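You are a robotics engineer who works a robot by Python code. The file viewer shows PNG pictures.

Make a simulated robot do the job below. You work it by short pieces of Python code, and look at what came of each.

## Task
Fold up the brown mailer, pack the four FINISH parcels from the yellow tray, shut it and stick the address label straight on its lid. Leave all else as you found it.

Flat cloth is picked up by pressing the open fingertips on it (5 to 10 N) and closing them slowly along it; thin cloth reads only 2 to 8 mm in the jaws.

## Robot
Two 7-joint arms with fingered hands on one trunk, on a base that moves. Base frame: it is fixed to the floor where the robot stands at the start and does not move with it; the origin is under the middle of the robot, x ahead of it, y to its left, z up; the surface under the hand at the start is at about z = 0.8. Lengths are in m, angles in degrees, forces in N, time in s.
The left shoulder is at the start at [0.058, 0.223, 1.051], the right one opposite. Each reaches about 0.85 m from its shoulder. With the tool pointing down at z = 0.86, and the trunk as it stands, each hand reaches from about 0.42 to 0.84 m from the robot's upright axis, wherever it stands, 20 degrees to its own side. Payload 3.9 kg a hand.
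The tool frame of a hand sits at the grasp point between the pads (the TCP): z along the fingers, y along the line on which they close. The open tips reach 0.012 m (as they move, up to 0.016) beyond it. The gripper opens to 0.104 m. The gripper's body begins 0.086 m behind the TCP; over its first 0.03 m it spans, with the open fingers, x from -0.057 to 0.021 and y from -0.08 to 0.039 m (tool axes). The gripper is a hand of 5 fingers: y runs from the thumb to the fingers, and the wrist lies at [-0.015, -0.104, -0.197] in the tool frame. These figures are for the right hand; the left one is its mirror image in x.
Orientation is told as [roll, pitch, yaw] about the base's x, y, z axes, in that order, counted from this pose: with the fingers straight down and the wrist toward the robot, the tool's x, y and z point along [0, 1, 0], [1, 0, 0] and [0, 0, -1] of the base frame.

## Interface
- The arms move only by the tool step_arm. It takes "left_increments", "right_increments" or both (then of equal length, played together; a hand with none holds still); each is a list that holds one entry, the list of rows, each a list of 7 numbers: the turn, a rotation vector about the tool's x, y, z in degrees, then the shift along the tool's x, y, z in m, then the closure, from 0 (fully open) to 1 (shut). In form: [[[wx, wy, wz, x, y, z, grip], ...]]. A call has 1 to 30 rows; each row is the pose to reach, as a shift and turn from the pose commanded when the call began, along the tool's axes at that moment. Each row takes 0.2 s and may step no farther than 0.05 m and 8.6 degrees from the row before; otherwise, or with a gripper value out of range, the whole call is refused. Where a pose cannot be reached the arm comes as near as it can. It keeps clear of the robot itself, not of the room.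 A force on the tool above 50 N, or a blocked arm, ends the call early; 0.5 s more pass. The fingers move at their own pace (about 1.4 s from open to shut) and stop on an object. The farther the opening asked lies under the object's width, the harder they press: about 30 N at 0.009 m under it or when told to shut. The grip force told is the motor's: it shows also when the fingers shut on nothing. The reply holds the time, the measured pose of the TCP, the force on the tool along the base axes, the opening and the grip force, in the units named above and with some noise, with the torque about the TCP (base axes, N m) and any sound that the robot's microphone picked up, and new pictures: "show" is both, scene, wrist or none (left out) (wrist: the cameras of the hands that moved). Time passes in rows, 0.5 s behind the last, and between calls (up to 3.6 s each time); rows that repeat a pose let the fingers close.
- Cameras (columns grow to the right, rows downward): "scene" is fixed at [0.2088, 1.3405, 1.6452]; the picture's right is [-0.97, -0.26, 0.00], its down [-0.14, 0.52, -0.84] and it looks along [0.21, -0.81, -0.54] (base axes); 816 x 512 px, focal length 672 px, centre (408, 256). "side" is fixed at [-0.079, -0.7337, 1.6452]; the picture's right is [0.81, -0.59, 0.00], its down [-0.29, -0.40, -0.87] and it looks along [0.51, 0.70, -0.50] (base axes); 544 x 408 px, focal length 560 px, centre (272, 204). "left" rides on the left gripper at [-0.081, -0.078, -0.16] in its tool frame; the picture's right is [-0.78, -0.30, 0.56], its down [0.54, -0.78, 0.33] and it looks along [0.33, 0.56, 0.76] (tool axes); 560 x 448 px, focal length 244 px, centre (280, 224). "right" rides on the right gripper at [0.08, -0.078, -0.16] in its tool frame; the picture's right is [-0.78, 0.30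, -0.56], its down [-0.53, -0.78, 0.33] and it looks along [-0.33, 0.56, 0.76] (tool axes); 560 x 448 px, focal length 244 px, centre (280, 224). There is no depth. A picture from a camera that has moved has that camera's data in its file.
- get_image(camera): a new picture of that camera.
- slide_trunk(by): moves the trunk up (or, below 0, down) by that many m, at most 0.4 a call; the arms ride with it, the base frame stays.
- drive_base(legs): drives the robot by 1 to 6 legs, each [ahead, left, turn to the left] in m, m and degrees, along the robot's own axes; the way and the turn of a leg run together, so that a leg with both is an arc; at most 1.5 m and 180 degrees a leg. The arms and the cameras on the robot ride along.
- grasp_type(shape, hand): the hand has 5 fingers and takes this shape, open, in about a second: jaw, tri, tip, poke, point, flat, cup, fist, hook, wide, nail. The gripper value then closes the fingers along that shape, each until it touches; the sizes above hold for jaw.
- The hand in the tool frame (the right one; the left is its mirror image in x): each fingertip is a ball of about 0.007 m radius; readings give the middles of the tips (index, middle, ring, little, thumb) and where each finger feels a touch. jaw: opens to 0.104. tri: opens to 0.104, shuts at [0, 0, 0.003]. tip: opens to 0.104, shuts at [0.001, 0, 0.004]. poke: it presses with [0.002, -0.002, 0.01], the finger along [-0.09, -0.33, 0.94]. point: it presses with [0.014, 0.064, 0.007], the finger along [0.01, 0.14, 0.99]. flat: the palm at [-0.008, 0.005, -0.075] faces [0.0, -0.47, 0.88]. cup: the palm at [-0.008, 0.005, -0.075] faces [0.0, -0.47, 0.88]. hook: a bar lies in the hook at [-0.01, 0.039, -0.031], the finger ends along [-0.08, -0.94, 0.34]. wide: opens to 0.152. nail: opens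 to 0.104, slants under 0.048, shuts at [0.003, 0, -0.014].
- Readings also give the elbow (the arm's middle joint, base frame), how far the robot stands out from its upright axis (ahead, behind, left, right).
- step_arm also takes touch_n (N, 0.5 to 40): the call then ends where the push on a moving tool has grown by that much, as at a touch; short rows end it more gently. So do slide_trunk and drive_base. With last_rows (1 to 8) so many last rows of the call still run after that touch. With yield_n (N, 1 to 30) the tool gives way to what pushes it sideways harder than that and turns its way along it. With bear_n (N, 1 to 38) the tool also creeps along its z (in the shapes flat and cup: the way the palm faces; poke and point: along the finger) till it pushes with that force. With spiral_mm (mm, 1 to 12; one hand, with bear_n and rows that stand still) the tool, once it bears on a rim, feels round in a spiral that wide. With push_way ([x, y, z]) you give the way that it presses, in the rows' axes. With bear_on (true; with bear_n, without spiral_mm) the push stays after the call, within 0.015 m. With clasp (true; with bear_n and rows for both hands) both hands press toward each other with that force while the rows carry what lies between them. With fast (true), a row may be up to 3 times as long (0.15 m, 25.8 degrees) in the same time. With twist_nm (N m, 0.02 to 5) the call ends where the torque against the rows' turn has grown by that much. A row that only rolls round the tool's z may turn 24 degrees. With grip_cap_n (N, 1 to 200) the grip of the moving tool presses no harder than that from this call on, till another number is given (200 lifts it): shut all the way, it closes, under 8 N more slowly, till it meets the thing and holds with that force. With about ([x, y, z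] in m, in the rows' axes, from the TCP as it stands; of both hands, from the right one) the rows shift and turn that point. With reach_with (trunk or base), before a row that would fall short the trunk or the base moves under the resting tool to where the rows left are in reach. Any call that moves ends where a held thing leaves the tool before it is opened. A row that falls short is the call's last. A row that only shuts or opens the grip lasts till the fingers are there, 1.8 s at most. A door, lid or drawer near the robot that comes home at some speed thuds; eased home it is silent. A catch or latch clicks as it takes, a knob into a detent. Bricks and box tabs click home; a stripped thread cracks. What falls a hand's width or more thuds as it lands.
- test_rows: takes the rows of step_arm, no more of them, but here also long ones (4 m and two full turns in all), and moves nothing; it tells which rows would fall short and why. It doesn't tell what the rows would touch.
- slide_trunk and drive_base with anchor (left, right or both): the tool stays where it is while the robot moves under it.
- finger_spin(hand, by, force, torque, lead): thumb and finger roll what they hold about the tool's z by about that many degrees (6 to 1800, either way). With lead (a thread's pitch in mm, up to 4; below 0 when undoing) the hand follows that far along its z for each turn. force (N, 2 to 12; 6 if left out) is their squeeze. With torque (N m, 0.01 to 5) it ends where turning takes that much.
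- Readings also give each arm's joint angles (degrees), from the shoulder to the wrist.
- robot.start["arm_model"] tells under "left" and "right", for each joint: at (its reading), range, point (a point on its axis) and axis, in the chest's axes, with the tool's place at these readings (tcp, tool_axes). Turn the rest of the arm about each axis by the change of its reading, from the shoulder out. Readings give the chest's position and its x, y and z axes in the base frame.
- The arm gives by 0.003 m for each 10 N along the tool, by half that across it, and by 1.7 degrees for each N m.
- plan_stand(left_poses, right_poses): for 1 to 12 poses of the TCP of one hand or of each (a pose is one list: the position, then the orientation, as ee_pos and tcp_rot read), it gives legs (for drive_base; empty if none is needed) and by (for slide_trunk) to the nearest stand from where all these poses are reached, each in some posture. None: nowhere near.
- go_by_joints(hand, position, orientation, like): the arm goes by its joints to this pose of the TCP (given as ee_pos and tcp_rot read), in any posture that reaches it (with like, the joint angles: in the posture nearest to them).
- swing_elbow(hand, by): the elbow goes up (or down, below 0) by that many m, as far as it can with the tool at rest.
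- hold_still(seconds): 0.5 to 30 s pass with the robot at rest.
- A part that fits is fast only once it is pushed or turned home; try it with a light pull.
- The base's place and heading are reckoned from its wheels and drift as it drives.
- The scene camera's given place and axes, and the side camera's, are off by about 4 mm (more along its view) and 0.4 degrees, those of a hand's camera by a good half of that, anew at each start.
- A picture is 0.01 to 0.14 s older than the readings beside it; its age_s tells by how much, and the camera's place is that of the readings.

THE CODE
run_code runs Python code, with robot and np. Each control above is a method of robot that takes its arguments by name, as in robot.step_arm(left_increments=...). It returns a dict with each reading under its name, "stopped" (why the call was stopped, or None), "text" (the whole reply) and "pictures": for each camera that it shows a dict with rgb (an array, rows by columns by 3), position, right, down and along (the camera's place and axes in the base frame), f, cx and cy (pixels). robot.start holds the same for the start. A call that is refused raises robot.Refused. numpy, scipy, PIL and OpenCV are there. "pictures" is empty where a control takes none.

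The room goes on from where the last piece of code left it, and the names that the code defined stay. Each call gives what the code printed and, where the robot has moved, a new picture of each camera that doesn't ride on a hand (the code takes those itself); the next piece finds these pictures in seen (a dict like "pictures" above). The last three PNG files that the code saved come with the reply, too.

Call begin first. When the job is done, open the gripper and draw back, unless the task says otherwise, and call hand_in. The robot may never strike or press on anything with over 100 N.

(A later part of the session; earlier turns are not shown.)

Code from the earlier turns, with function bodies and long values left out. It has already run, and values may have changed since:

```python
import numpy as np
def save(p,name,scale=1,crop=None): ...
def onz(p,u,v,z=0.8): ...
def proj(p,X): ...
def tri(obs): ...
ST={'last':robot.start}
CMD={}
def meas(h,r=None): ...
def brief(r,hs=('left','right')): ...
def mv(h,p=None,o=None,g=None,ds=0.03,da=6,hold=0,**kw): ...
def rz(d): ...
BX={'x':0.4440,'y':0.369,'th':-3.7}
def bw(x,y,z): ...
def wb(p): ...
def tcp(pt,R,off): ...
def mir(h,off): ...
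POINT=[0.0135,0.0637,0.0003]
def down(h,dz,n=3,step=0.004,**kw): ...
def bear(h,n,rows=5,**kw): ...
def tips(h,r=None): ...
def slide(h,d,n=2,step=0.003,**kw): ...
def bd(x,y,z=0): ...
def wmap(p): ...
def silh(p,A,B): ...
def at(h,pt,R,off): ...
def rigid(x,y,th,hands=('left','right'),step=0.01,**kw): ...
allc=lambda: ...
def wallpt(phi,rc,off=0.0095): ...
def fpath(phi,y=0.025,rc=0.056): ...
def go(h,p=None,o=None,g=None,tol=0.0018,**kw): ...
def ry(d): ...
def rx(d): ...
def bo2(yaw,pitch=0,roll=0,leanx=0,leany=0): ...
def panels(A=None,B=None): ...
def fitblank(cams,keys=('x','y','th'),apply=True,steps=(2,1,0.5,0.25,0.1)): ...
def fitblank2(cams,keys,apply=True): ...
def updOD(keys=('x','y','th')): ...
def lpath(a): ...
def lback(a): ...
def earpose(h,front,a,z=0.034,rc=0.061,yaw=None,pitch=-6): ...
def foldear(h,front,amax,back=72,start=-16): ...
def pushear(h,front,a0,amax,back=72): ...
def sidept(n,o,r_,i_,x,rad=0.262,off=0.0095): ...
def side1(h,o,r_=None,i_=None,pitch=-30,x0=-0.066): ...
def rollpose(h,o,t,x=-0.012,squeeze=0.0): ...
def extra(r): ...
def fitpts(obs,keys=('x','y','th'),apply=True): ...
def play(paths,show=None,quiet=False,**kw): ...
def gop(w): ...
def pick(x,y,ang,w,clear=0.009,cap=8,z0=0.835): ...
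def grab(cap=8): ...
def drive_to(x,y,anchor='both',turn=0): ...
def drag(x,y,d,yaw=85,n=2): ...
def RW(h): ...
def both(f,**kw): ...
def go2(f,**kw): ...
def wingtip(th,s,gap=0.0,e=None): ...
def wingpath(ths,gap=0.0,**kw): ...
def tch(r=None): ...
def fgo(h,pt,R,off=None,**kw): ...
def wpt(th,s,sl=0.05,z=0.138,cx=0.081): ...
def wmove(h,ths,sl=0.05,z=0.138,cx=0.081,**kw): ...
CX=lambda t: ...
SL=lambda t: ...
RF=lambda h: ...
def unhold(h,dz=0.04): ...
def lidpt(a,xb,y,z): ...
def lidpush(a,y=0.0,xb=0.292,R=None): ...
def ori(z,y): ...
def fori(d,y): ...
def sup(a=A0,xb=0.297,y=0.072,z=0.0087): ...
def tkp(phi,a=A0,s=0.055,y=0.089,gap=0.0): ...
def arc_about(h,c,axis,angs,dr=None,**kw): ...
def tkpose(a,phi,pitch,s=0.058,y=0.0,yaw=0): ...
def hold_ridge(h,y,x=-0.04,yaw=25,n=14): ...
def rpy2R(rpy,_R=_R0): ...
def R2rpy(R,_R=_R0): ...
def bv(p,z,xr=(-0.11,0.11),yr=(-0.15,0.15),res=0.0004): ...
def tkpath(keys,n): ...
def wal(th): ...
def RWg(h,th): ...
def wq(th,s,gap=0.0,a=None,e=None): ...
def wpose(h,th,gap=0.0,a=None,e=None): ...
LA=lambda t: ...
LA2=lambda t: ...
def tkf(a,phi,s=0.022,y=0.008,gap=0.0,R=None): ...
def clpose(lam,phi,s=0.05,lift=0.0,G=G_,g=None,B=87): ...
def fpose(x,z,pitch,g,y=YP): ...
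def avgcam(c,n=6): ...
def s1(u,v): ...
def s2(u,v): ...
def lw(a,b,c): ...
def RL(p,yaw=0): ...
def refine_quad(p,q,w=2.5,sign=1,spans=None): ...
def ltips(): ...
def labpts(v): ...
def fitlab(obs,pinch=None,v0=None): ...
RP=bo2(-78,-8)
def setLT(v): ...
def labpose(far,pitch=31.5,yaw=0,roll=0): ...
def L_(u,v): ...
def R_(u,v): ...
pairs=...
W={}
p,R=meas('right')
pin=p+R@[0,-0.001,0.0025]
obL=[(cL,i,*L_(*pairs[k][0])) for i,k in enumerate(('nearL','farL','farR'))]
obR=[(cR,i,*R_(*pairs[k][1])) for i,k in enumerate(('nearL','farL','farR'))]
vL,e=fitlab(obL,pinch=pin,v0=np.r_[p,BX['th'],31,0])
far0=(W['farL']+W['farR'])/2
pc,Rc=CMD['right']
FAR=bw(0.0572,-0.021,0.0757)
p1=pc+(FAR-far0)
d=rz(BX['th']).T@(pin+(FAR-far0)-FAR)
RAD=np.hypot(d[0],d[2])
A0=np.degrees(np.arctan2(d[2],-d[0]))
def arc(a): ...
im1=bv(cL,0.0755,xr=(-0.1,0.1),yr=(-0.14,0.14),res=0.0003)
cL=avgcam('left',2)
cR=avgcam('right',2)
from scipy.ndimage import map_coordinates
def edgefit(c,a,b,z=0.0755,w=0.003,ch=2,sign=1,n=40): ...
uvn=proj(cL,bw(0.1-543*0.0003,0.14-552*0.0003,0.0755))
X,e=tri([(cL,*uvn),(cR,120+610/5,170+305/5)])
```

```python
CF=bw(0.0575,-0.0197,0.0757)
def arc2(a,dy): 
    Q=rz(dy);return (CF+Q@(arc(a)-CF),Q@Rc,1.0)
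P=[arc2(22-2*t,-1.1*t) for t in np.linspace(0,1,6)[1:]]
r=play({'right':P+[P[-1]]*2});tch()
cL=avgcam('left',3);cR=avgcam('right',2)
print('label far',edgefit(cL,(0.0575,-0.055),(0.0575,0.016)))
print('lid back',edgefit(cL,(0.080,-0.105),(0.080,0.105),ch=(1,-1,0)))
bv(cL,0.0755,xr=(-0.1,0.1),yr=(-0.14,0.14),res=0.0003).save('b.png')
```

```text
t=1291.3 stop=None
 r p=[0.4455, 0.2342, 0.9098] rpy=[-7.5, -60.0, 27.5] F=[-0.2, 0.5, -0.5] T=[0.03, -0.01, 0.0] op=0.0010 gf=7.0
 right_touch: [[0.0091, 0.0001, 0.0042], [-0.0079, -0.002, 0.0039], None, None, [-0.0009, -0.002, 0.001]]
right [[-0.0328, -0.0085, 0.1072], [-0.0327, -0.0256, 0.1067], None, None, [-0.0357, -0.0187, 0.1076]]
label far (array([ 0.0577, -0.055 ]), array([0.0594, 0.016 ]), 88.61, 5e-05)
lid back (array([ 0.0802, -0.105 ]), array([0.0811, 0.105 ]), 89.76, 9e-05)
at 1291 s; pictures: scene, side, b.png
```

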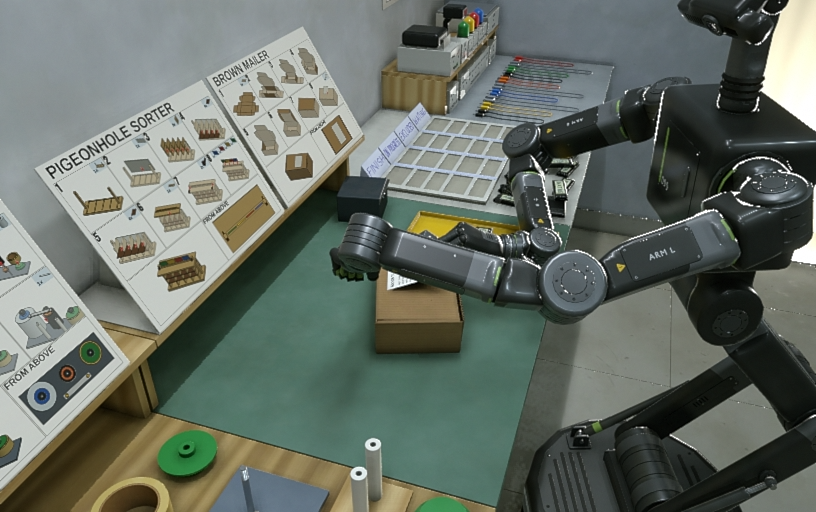

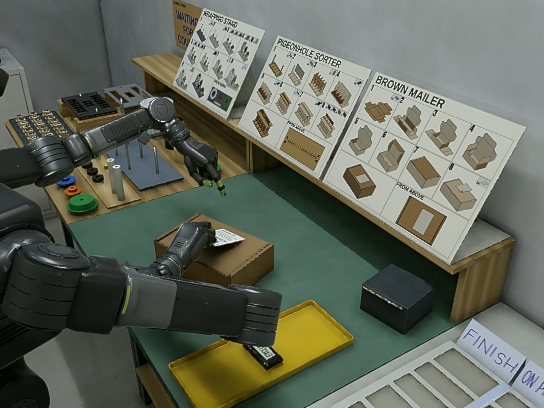

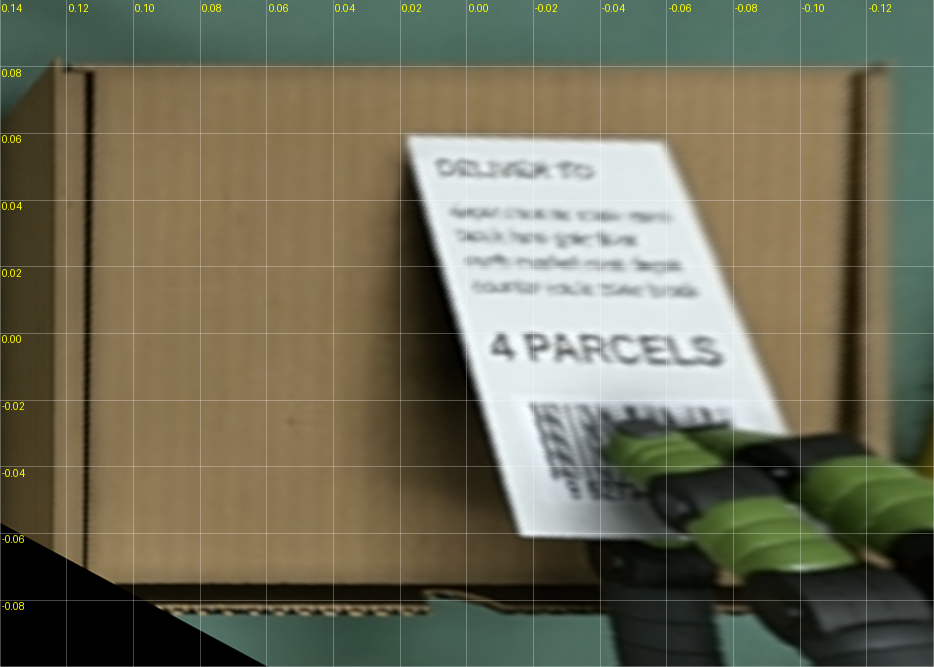

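```python
P=[arc2(20-7*t,-1.1+0.5*t) for t in np.linspace(0,1,8)[1:]]
r=play({'right':P+[P[-1]]*2},touch_n=4);tch();print(np.round(tips('right'),4))
cL=avgcam('left',3);cR=avgcam('right',2)
print('label far',edgefit(cL,(0.0575,-0.055),(0.0575,0.016)))
print('lid back',edgefit(cL,(0.080,-0.105),(0.080,0.105),ch=(1,-1,0)))
bv(cL,0.0755,xr=(-0.1,0.1),yr=(-0.14,0.14),res=0.0003).save('b.png');save(cR,'c.png',5,(120,170,340,350));save(cL,'a.png',4,(270,20,560,320))
```

```text
t=1293.4 stop=None
 r p=[0.444, 0.233, 0.8975] rpy=[-7.6, -60.0, 27.6] F=[-0.2, -0.6, 1.1] T=[0.02, -0.02, -0.01] op=0.0009 gf=6.8
 right_touch: [[0.0089, -0.0004, 0.0053], [-0.0078, -0.0003, 0.0061], None, None, [0.0003, -0.0031, 0.0016]]
right [[-0.0338, -0.0094, 0.0939], [-0.0317, -0.026, 0.0947], None, None, [-0.0376, -0.0184, 0.094]]
[[-0.0322 -0.0086  0.0993]
 [-0.0319 -0.0272  0.1011]
 [-0.0937 -0.0464  0.1275]
 [-0.0986 -0.0585  0.1296]
 [-0.0399 -0.0198  0.09  ]]
label far (array([ 0.0584, -0.055 ]), array([0.0591, 0.016 ]), 89.45, 5e-05)
lid back (array([ 0.0802, -0.105 ]), array([0.0811, 0.105 ]), 89.74, 8e-05)
at 1293 s; pictures: scene, side, b.png, c.png, a.png
```

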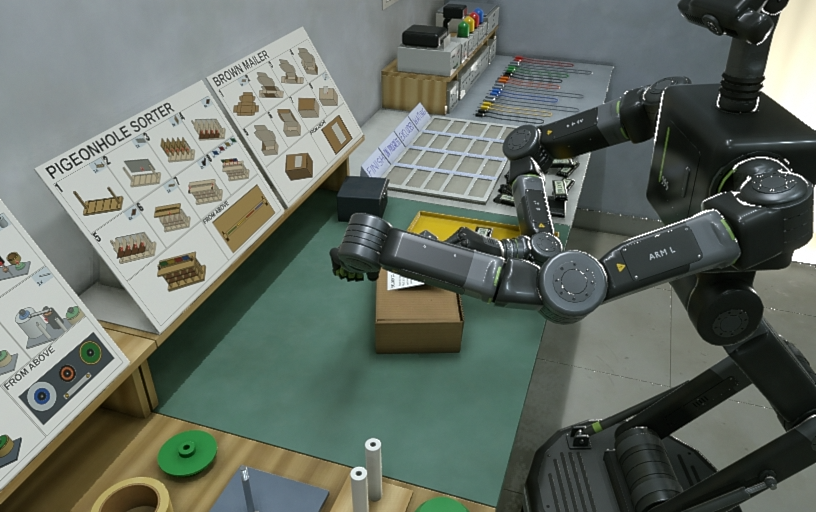

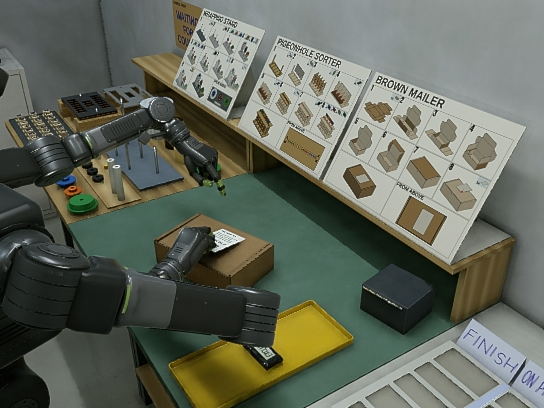

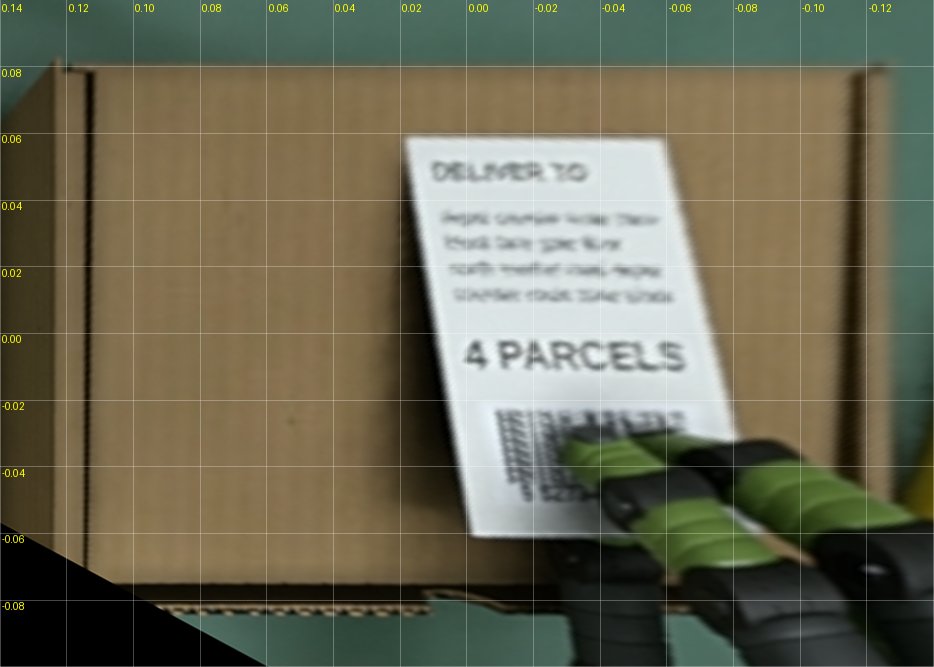

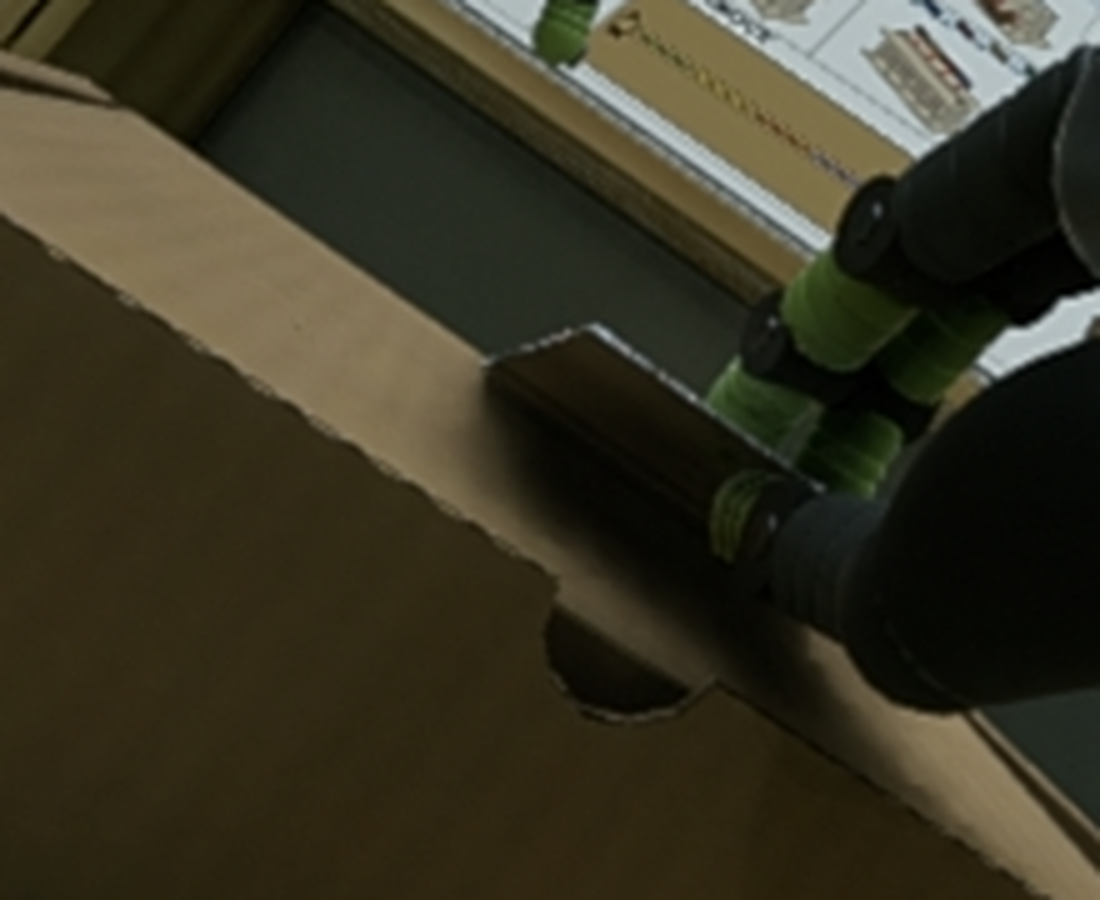

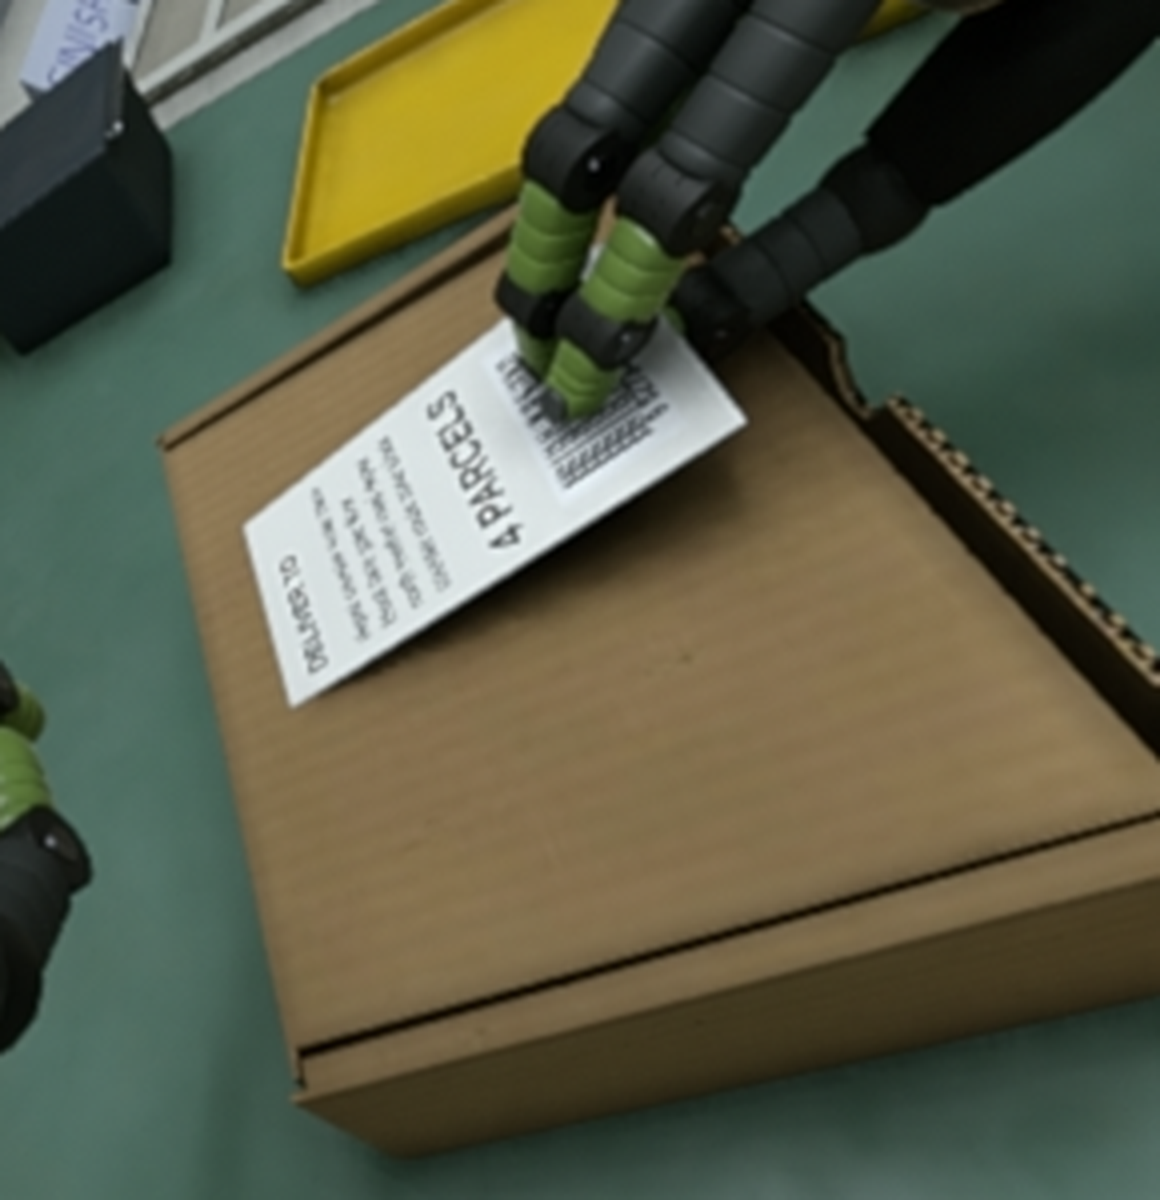

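```python
print(POINT)
r=fgo('left',(0.048,-0.0205,0.115),RP,quiet=True)
r=fgo('left',(0.048,-0.0205,0.094),RP,quiet=True);print(np.round(tips('left')[0],4))
r=down('left',0.016,n=3,step=0.0015);tch();print(np.round(tips('left')[0],4))
r=robot.hold_still(seconds=1);ST['last']=r;brief(r)
cL=avgcam('left',3);cR=avgcam('right',2)
bv(cL,0.0755,xr=(-0.1,0.1),yr=(-0.14,0.14),res=0.0003).save('b.png');save(cR,'c.png',5,(120,170,340,350));save(cL,'a.png',4,(200,70,490,370))
```

```text
[0.0135, 0.0637, 0.0003]
[ 0.0475 -0.0191  0.0944]
t=1299.6 stop=stopped in row 11 (left hand): the force on the tool changed by as much as was asked; the commanded pose now lies on the row's line, as far along as the tool got
 l p=[0.5077, 0.3159, 0.8738] rpy=[-0.4, -8.4, -61.4] F=[-0.2, 1.0, 2.9] T=[-0.15, -0.05, 0.03] op=0.0001 gf=0.1
 left_touch: [[-0.0148, 0.0624, 0.005], None, None, None, None]
 right_touch: [[0.0093, -0.0005, 0.0046], [-0.0091, -0.0015, 0.0056], None, None, [-0.0014, -0.0024, 0.0011]]
left [[0.0457, -0.0209, 0.0781], None, None, None, None]
right [[-0.0347, -0.009, 0.0943], [-0.0328, -0.0273, 0.0941], None, None, [-0.0378, -0.0199, 0.0951]]
[ 0.0465 -0.0204  0.0838]
t=1300.6 stop=None
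 l p=[0.5077, 0.3156, 0.8736] rpy=[-0.4, -8.4, -61.5] F=[0.9, 0.2, 1.6] T=[-0.11, -0.03, 0.04] op=0.0956 gf=0.0
 r p=[0.4439, 0.2329, 0.8977] rpy=[-7.5, -60.0, 27.5] F=[-0.1, 0.6, 0.5] T=[0.02, -0.03, 0.03] op=0.0001 gf=7.0
 left_touch: [[-0.0152, 0.0621, 0.0051], None, None, None, None]
 right_touch: [[0.0091, 0.0006, 0.0048], [-0.009, -0.0001, 0.0051], None, None, [-0.0018, -0.002, 0.0005]]
at 1301 s; pictures: scene, side, b.png, c.png, a.png
```

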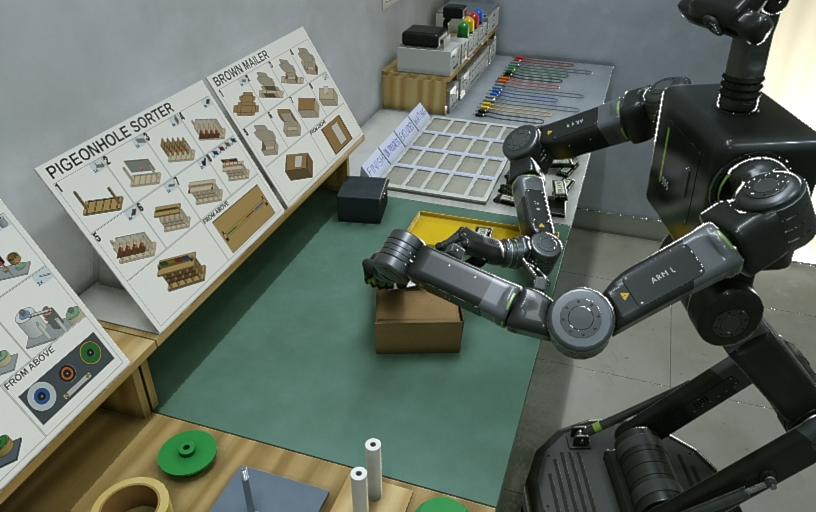

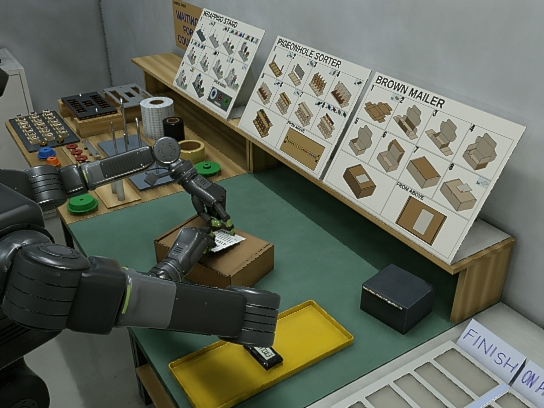

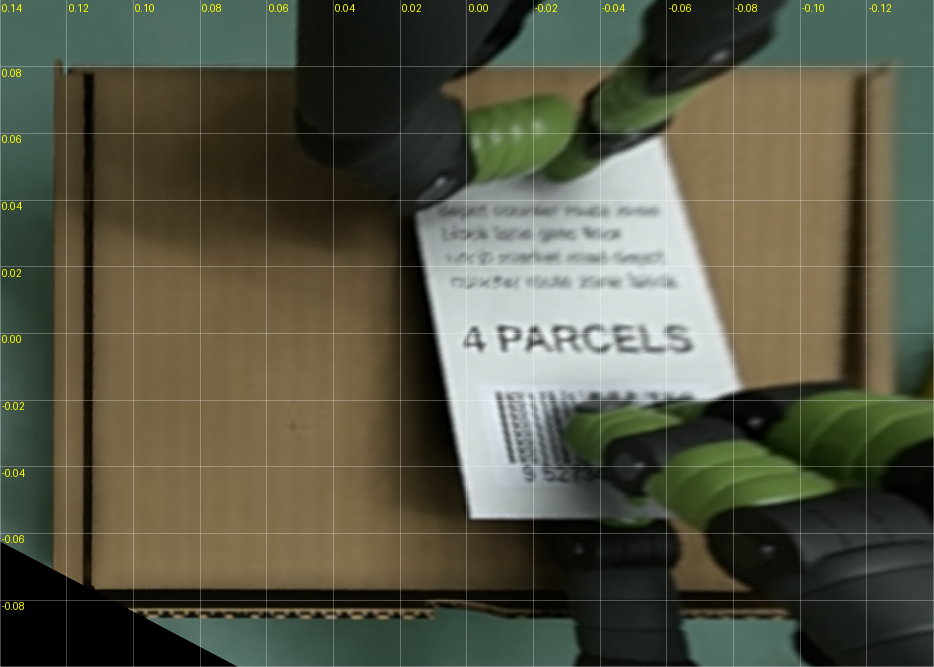

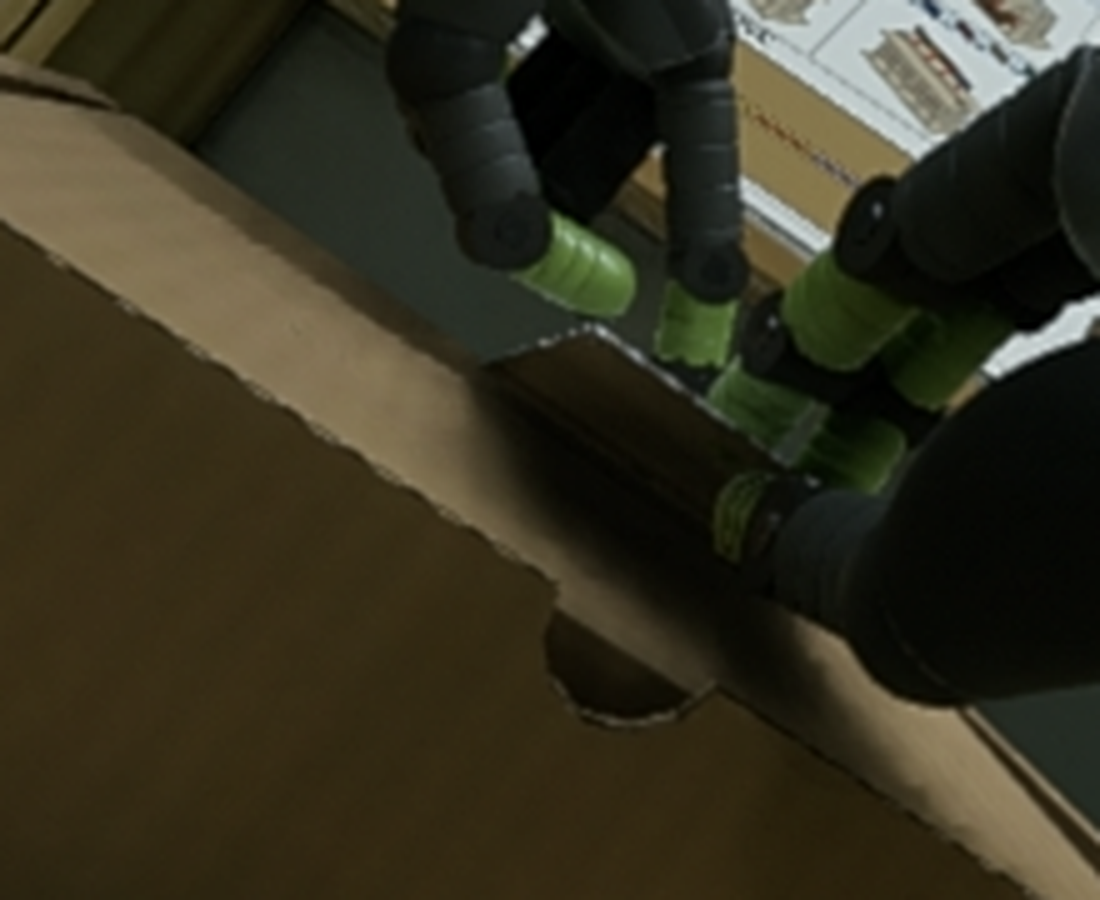

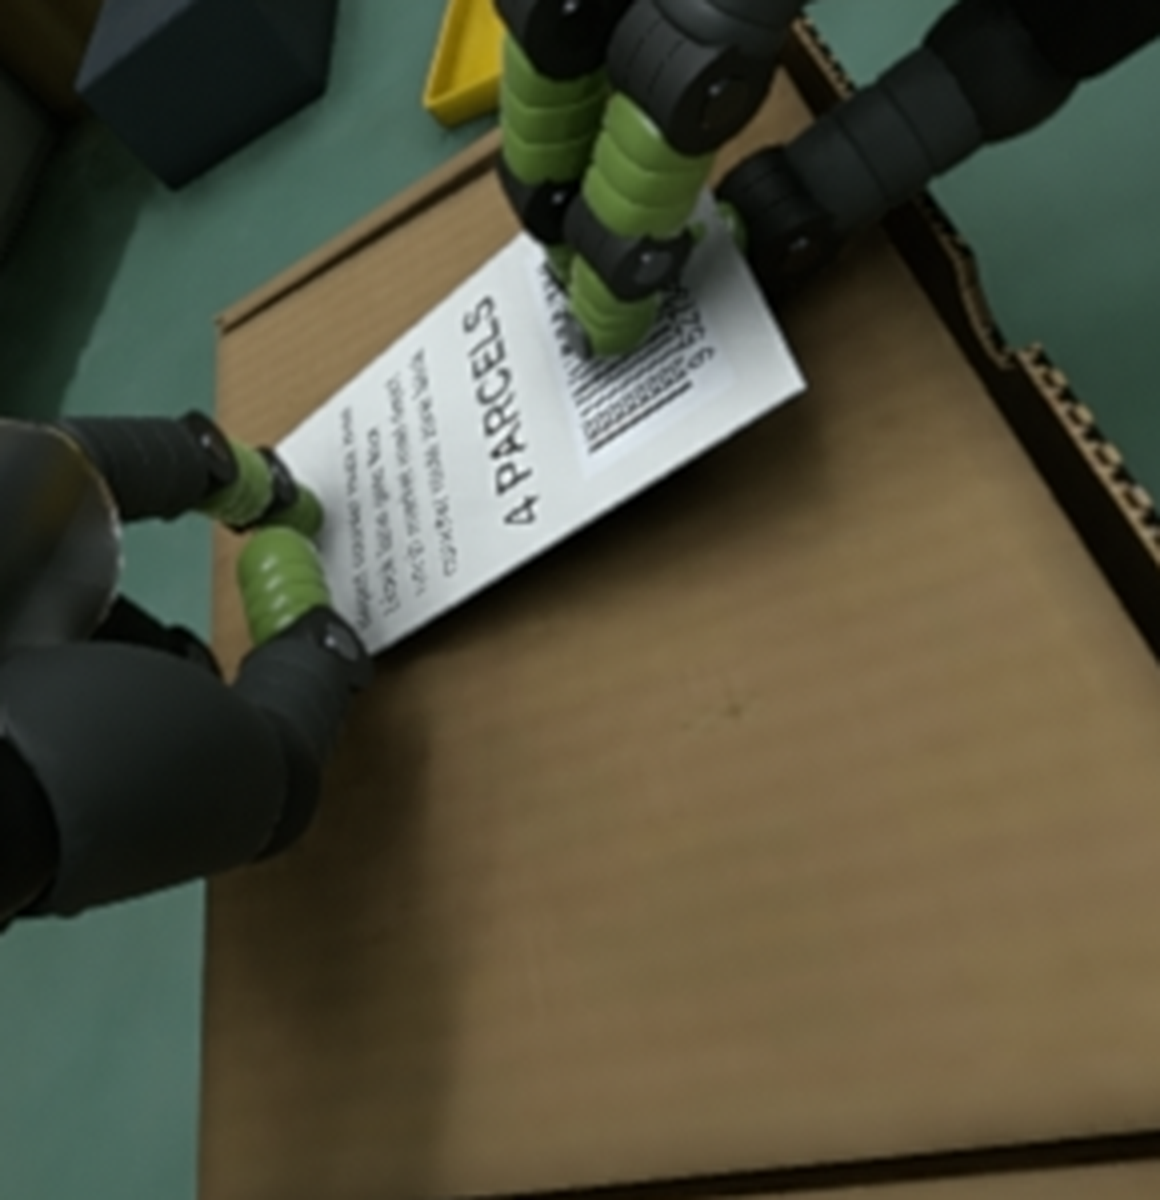

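```python
r=mv('left',CMD['left'][0]+[0,0,-0.001],hold=3)
pr,Rr_=CMD['right']
r=play({'right':[(pr+[0,0,0.001],Rr_,0.91)]*6});tch();print(np.round(tips('right'),4));brief(r)
cL=avgcam('left',2);bv(cL,0.0755,xr=(-0.1,0.1),yr=(-0.14,0.14),res=0.0003).save('a.png')
save(avgcam('right',2),'c.png',5,(120,170,340,350))
```

```text
t=1301.7 stop=None
 l p=[0.5081, 0.3159, 0.8743] rpy=[-0.3, -8.4, -61.4] F=[0.1, 0.6, 3.8] T=[-0.25, -0.04, 0.01] op=0.0956 gf=0.1
 left_touch: [[-0.0137, 0.0613, 0.0052], None, None, None, None]
 right_touch: [[0.0088, 0.0, 0.0054], [-0.0087, -0.0011, 0.0046], None, None, [-0.0013, -0.0021, 0.0003]]
t=1303.4 stop=None
 r p=[0.4434, 0.2323, 0.899] rpy=[-7.5, -60.0, 27.5] F=[0.8, -0.4, -0.7] T=[0.0, 0.02, 0.02] op=0.0108 gf=0.2
 left_touch: [[-0.016, 0.0625, 0.0049], None, None, None, None]
 right_touch: [None, None, None, None, [-0.0018, -0.0073, 0.0006]]
left [[0.0448, -0.0216, 0.0783], None, None, None, None]
right [None, None, None, None, [-0.0412, -0.0214, 0.0925]]
[[-0.0302 -0.009   0.1054]
 [-0.03   -0.0273  0.1058]
 [-0.0944 -0.0469  0.129 ]
 [-0.0994 -0.059   0.1311]
 [-0.0437 -0.0205  0.0861]]
t=1303.4 stop=None
 l p=[0.5081, 0.3156, 0.874] rpy=[-0.3, -8.3, -61.5] F=[0.8, 0.5, 1.9] T=[-0.15, -0.05, 0.06] op=0.0956 gf=0.1
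 r p=[0.4434, 0.2323, 0.899] rpy=[-7.5, -60.0, 27.5] F=[0.8, -0.4, -0.7] T=[0.0, 0.02, 0.02] op=0.0108 gf=0.2
 left_touch: [[-0.016, 0.0625, 0.0049], None, None, None, None]
 right_touch: [None, None, None, None, [-0.0018, -0.0073, 0.0006]]
at 1303 s; pictures: scene, side, a.png, c.png
```

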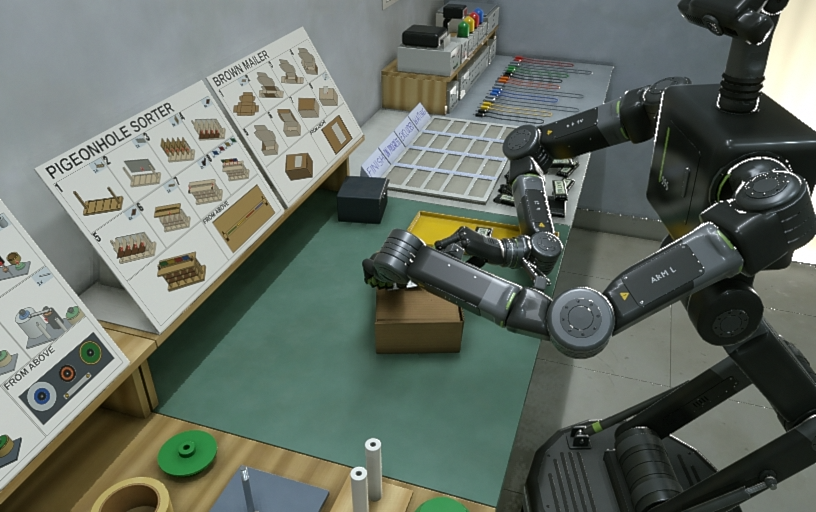

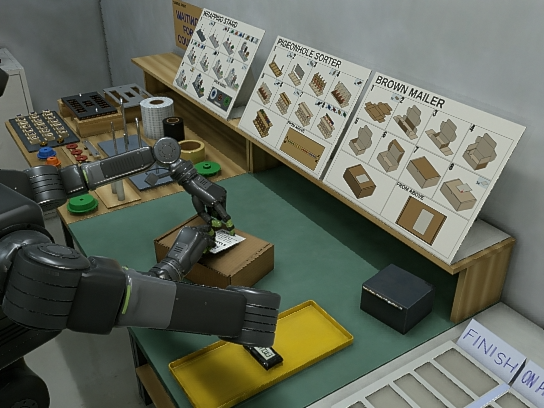

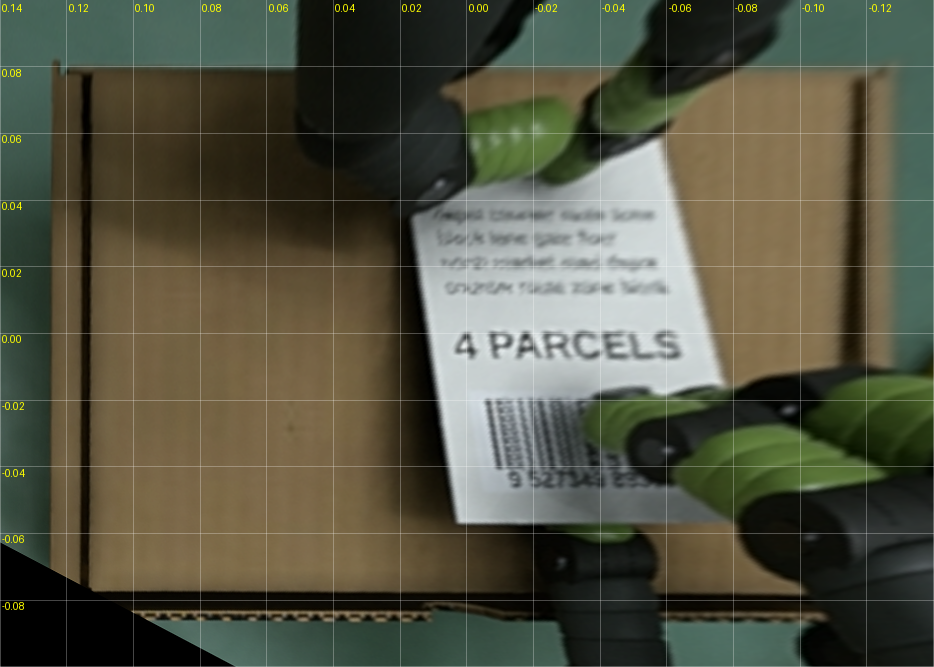

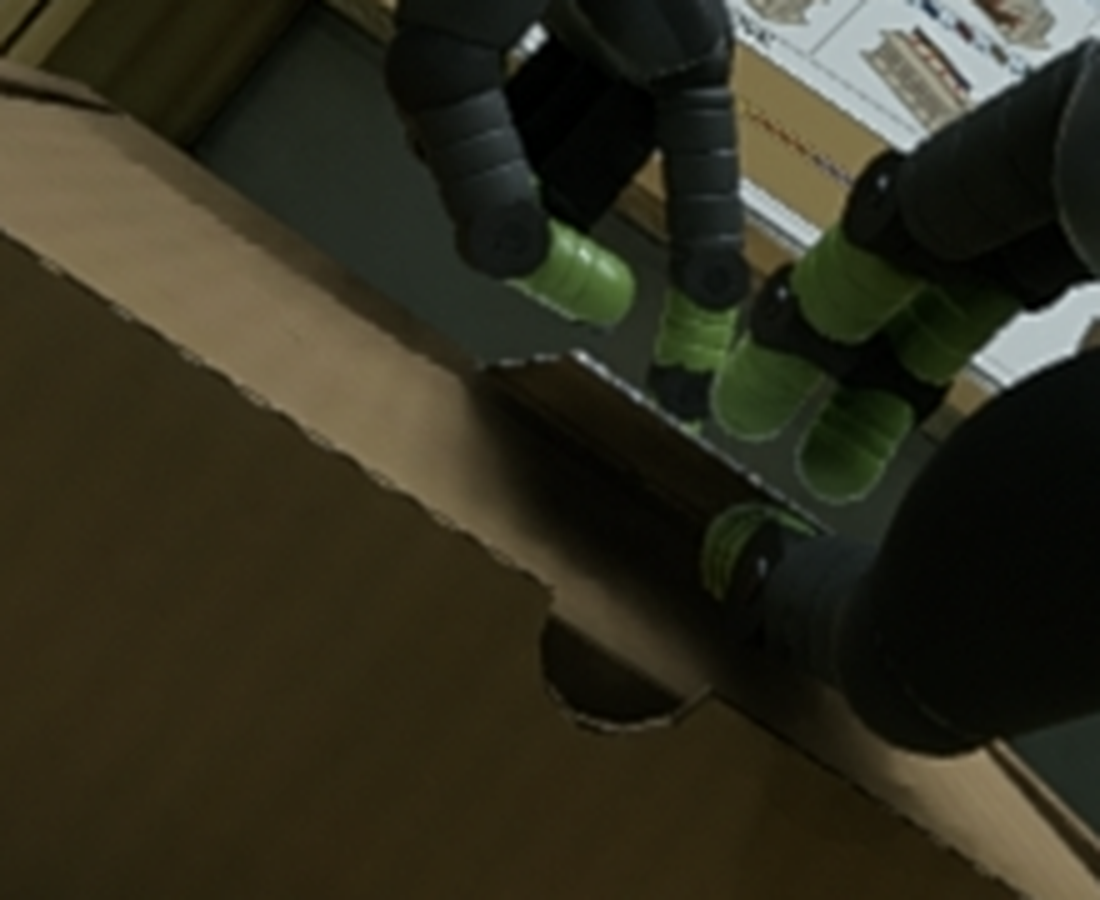

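```python
pr=CMD['right'][0].copy()
r=play({'right':[(pr+bd(-d,0,0),Rr_,0.91) for d in list(np.linspace(0,0.03,16)[1:])+[0.03,0.03]]});tch();brief(r)
cL=avgcam('left',3);bv(cL,0.0745,xr=(-0.1,0.1),yr=(-0.14,0.14),res=0.0003).save('a.png')
save(avgcam('right',2),'c.png',5,(120,170,340,350));save(cL,'b.png',4,(200,70,490,370))
```

```text
t=1307.3 stop=None
 r p=[0.4149, 0.2237, 0.8983] rpy=[-7.5, -60.0, 27.5] F=[-0.8, -0.3, -0.2] T=[0.02, -0.03, -0.01] op=0.0103 gf=0.0
 left_touch: [[-0.0135, 0.0623, 0.0054], None, None, None, None]
left [[0.047, -0.0195, 0.0761], None, None, None, None]
t=1307.3 stop=None
 l p=[0.5075, 0.317, 0.8726] rpy=[-0.4, -8.1, -61.5] F=[0.1, -0.2, 0.2] T=[-0.06, -0.03, -0.01] op=0.0956 gf=0.0
 r p=[0.4149, 0.2237, 0.8983] rpy=[-7.5, -60.0, 27.5] F=[-0.8, -0.3, -0.2] T=[0.02, -0.03, -0.01] op=0.0103 gf=0.0
 left_touch: [[-0.0135, 0.0623, 0.0054], None, None, None, None]
at 1307 s; pictures: scene, side, a.png, c.png, b.png
```

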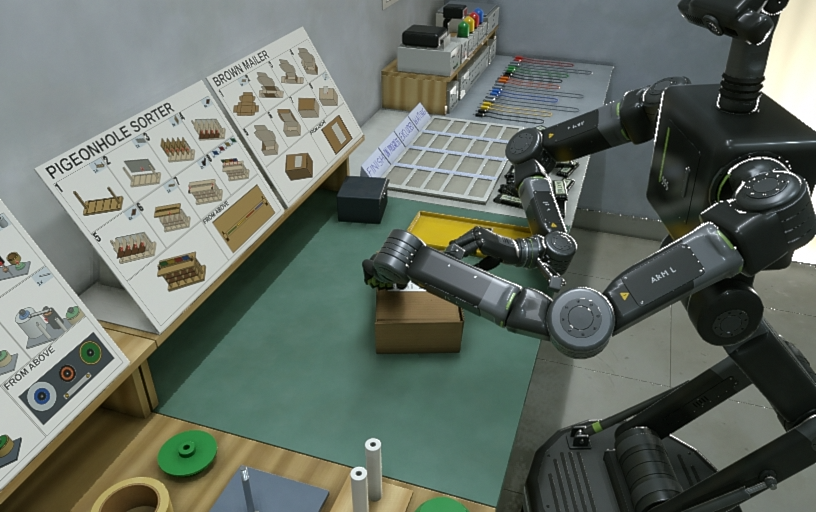

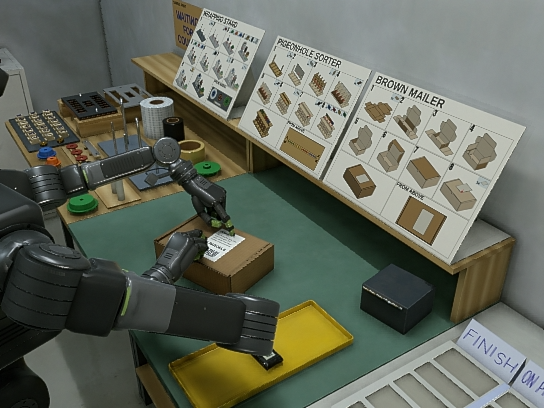

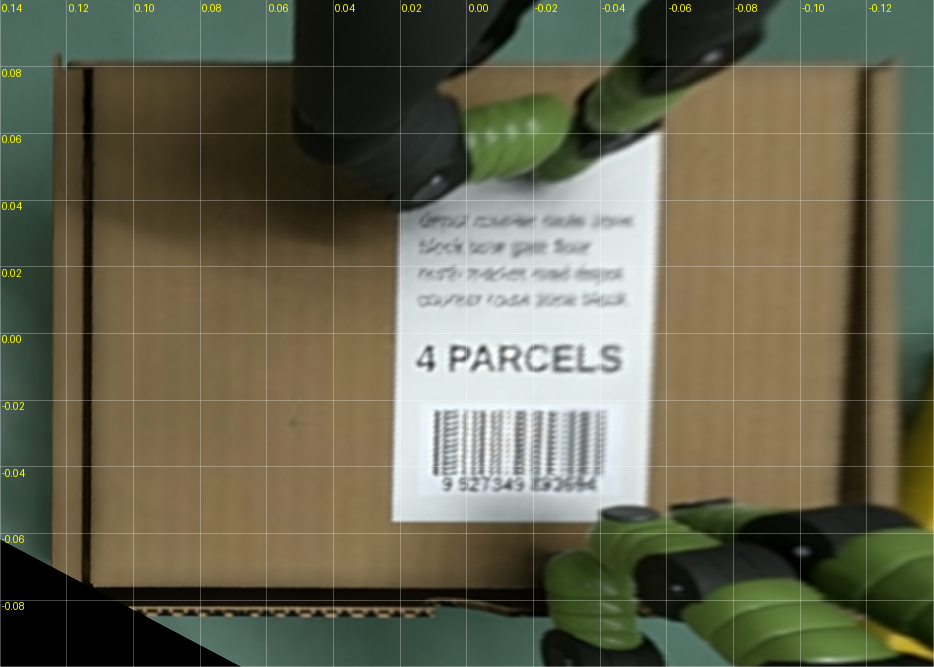

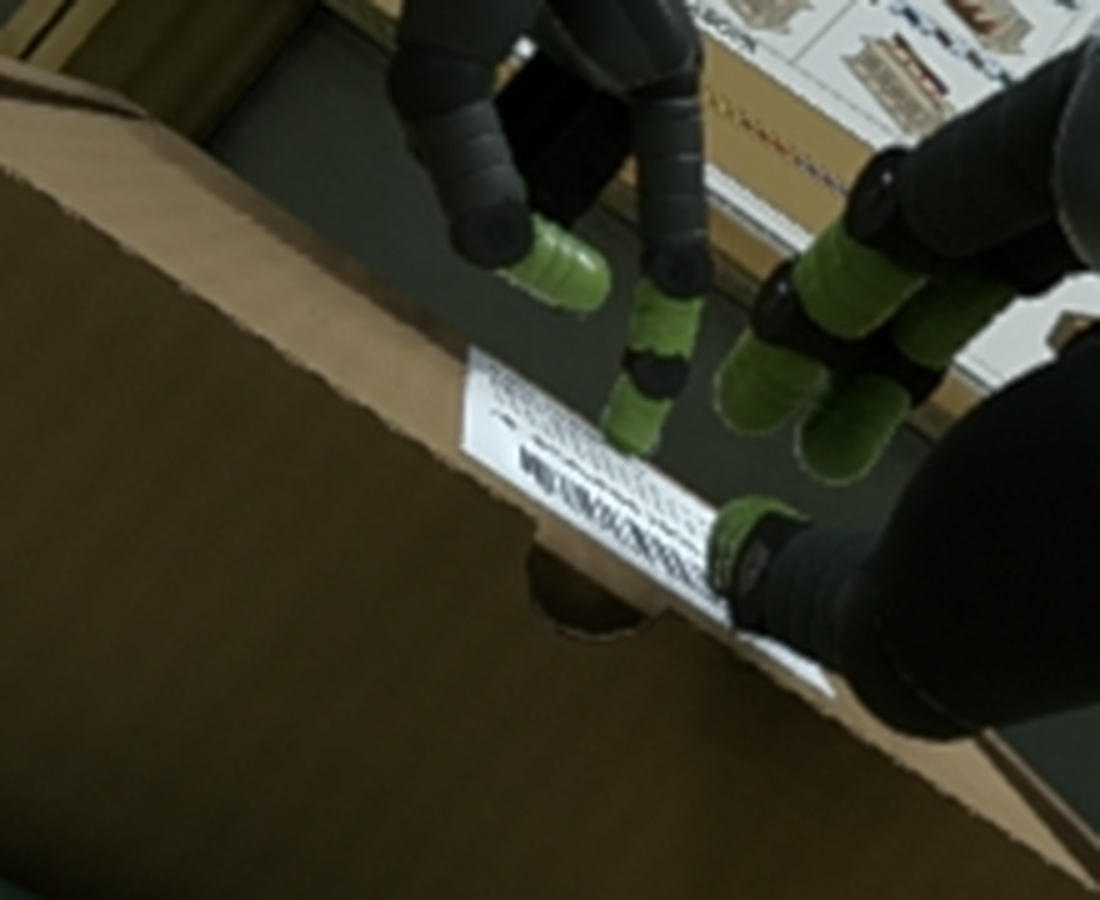

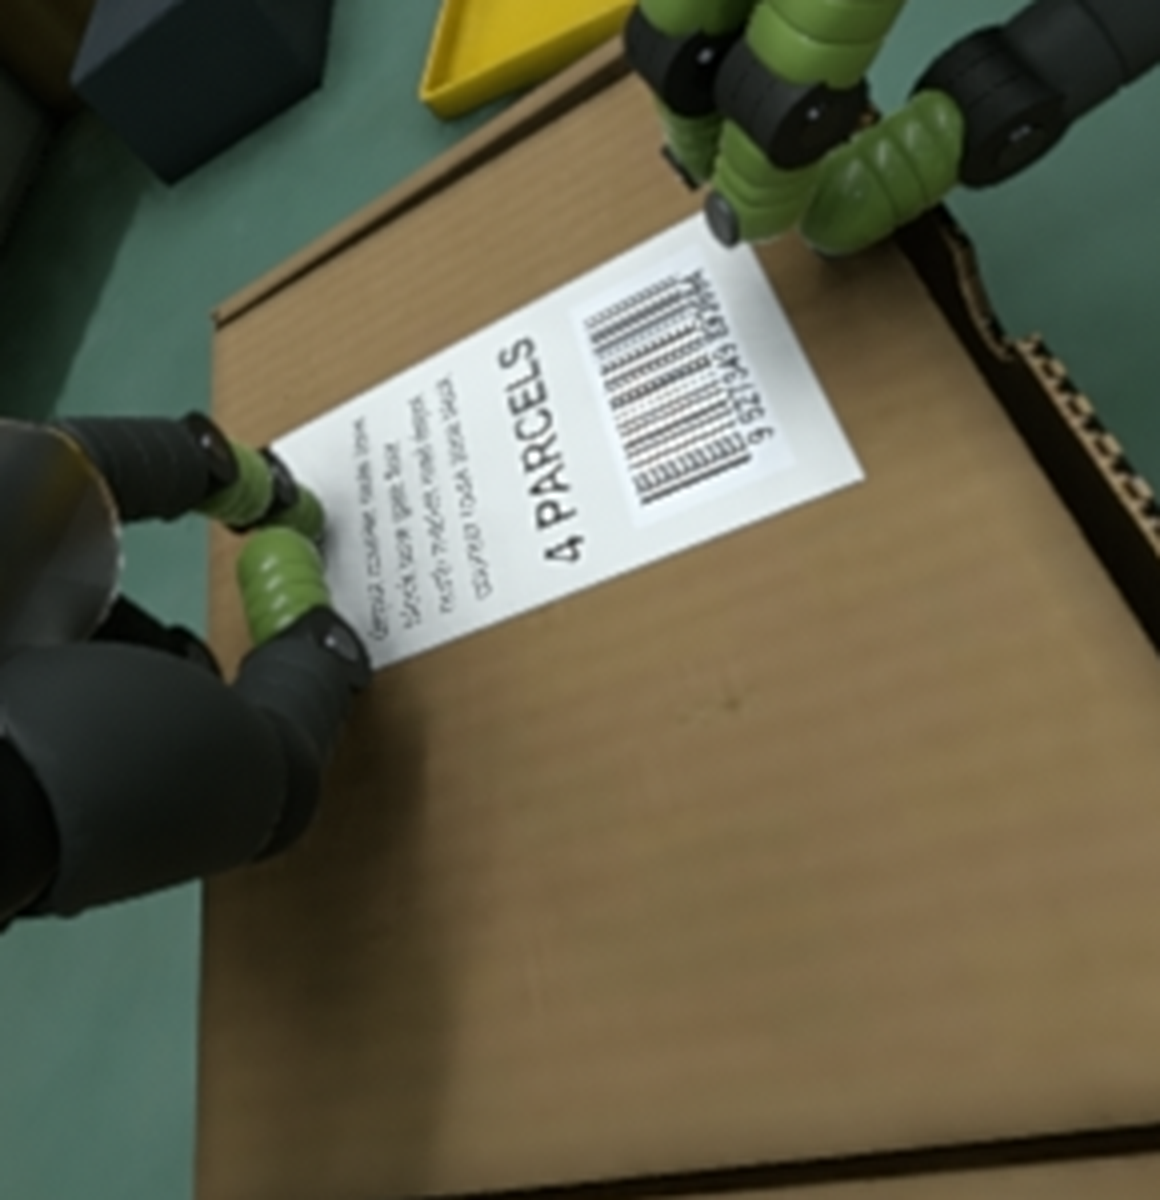

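```python
print('label near',edgefit(cL,(-0.056,-0.035),(-0.056,0.018),z=0.0725,sign=-1))
print('lid front',edgefit(cL,(-0.0765,0.0),(-0.0765,0.09),z=0.072,ch=0,sign=-1))
print('lid back',edgefit(cL,(0.081,0.06),(0.081,0.105),ch=(1,-1,0)))
r=mv('right',CMD['right'][0]+bd(-0.01,0,0.06),ds=0.01,quiet=True)
r=go('right',bw(-0.05,-0.2,0.22),bo2(0,-35),0.3);print(r['right_elbow'])
r=down('left',0.006,n=7,step=0.001);tch()
r=robot.hold_still(seconds=1.5);ST['last']=r;brief(r,('left',))
cL=avgcam('left',3);bv(cL,0.0745,xr=(-0.1,0.1),yr=(-0.14,0.14),res=0.0003).save('a.png')
```

```text
label near (array([-0.0565, -0.035 ]), array([-0.0565,  0.018 ]), 89.93, 1e-05)
lid front (array([-0.0768,  0.    ]), array([-0.0764,  0.09  ]), 89.73, 4e-05)
lid back (array([0.0804, 0.06  ]), array([0.081, 0.105]), 89.19, 0.0001)
t=1312.9 stop=None
 r p=[0.4828, 0.0546, 1.0183] rpy=[0.1, -35.0, 15.8] F=[0.0, -0.4, 0.0] T=[0.01, 0.0, 0.02] op=0.0707 gf=0.1
 left_touch: [[-0.0127, 0.0631, 0.0058], None, None, None, None]
[0.2452, -0.3123, 1.1403]
t=1314.3 stop=None
 l p=[0.5081, 0.3162, 0.8706] rpy=[-0.3, -8.7, -61.4] F=[-0.5, 0.5, 5.4] T=[-0.38, -0.12, -0.04] op=0.0000 gf=0.1
 left_touch: [[-0.0148, 0.0633, 0.0039], None, None, None, None]
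left [[0.0464, -0.0214, 0.0764], None, None, None, None]
t=1315.8 stop=None
 l p=[0.5085, 0.3156, 0.8709] rpy=[-0.5, -8.9, -61.5] F=[-0.4, 0.1, 6.1] T=[-0.41, -0.11, -0.06] op=0.0000 gf=0.1
 left_touch: [[-0.0138, 0.0627, 0.0042], None, None, None, None]
at 1316 s; pictures: scene, side, a.png
```

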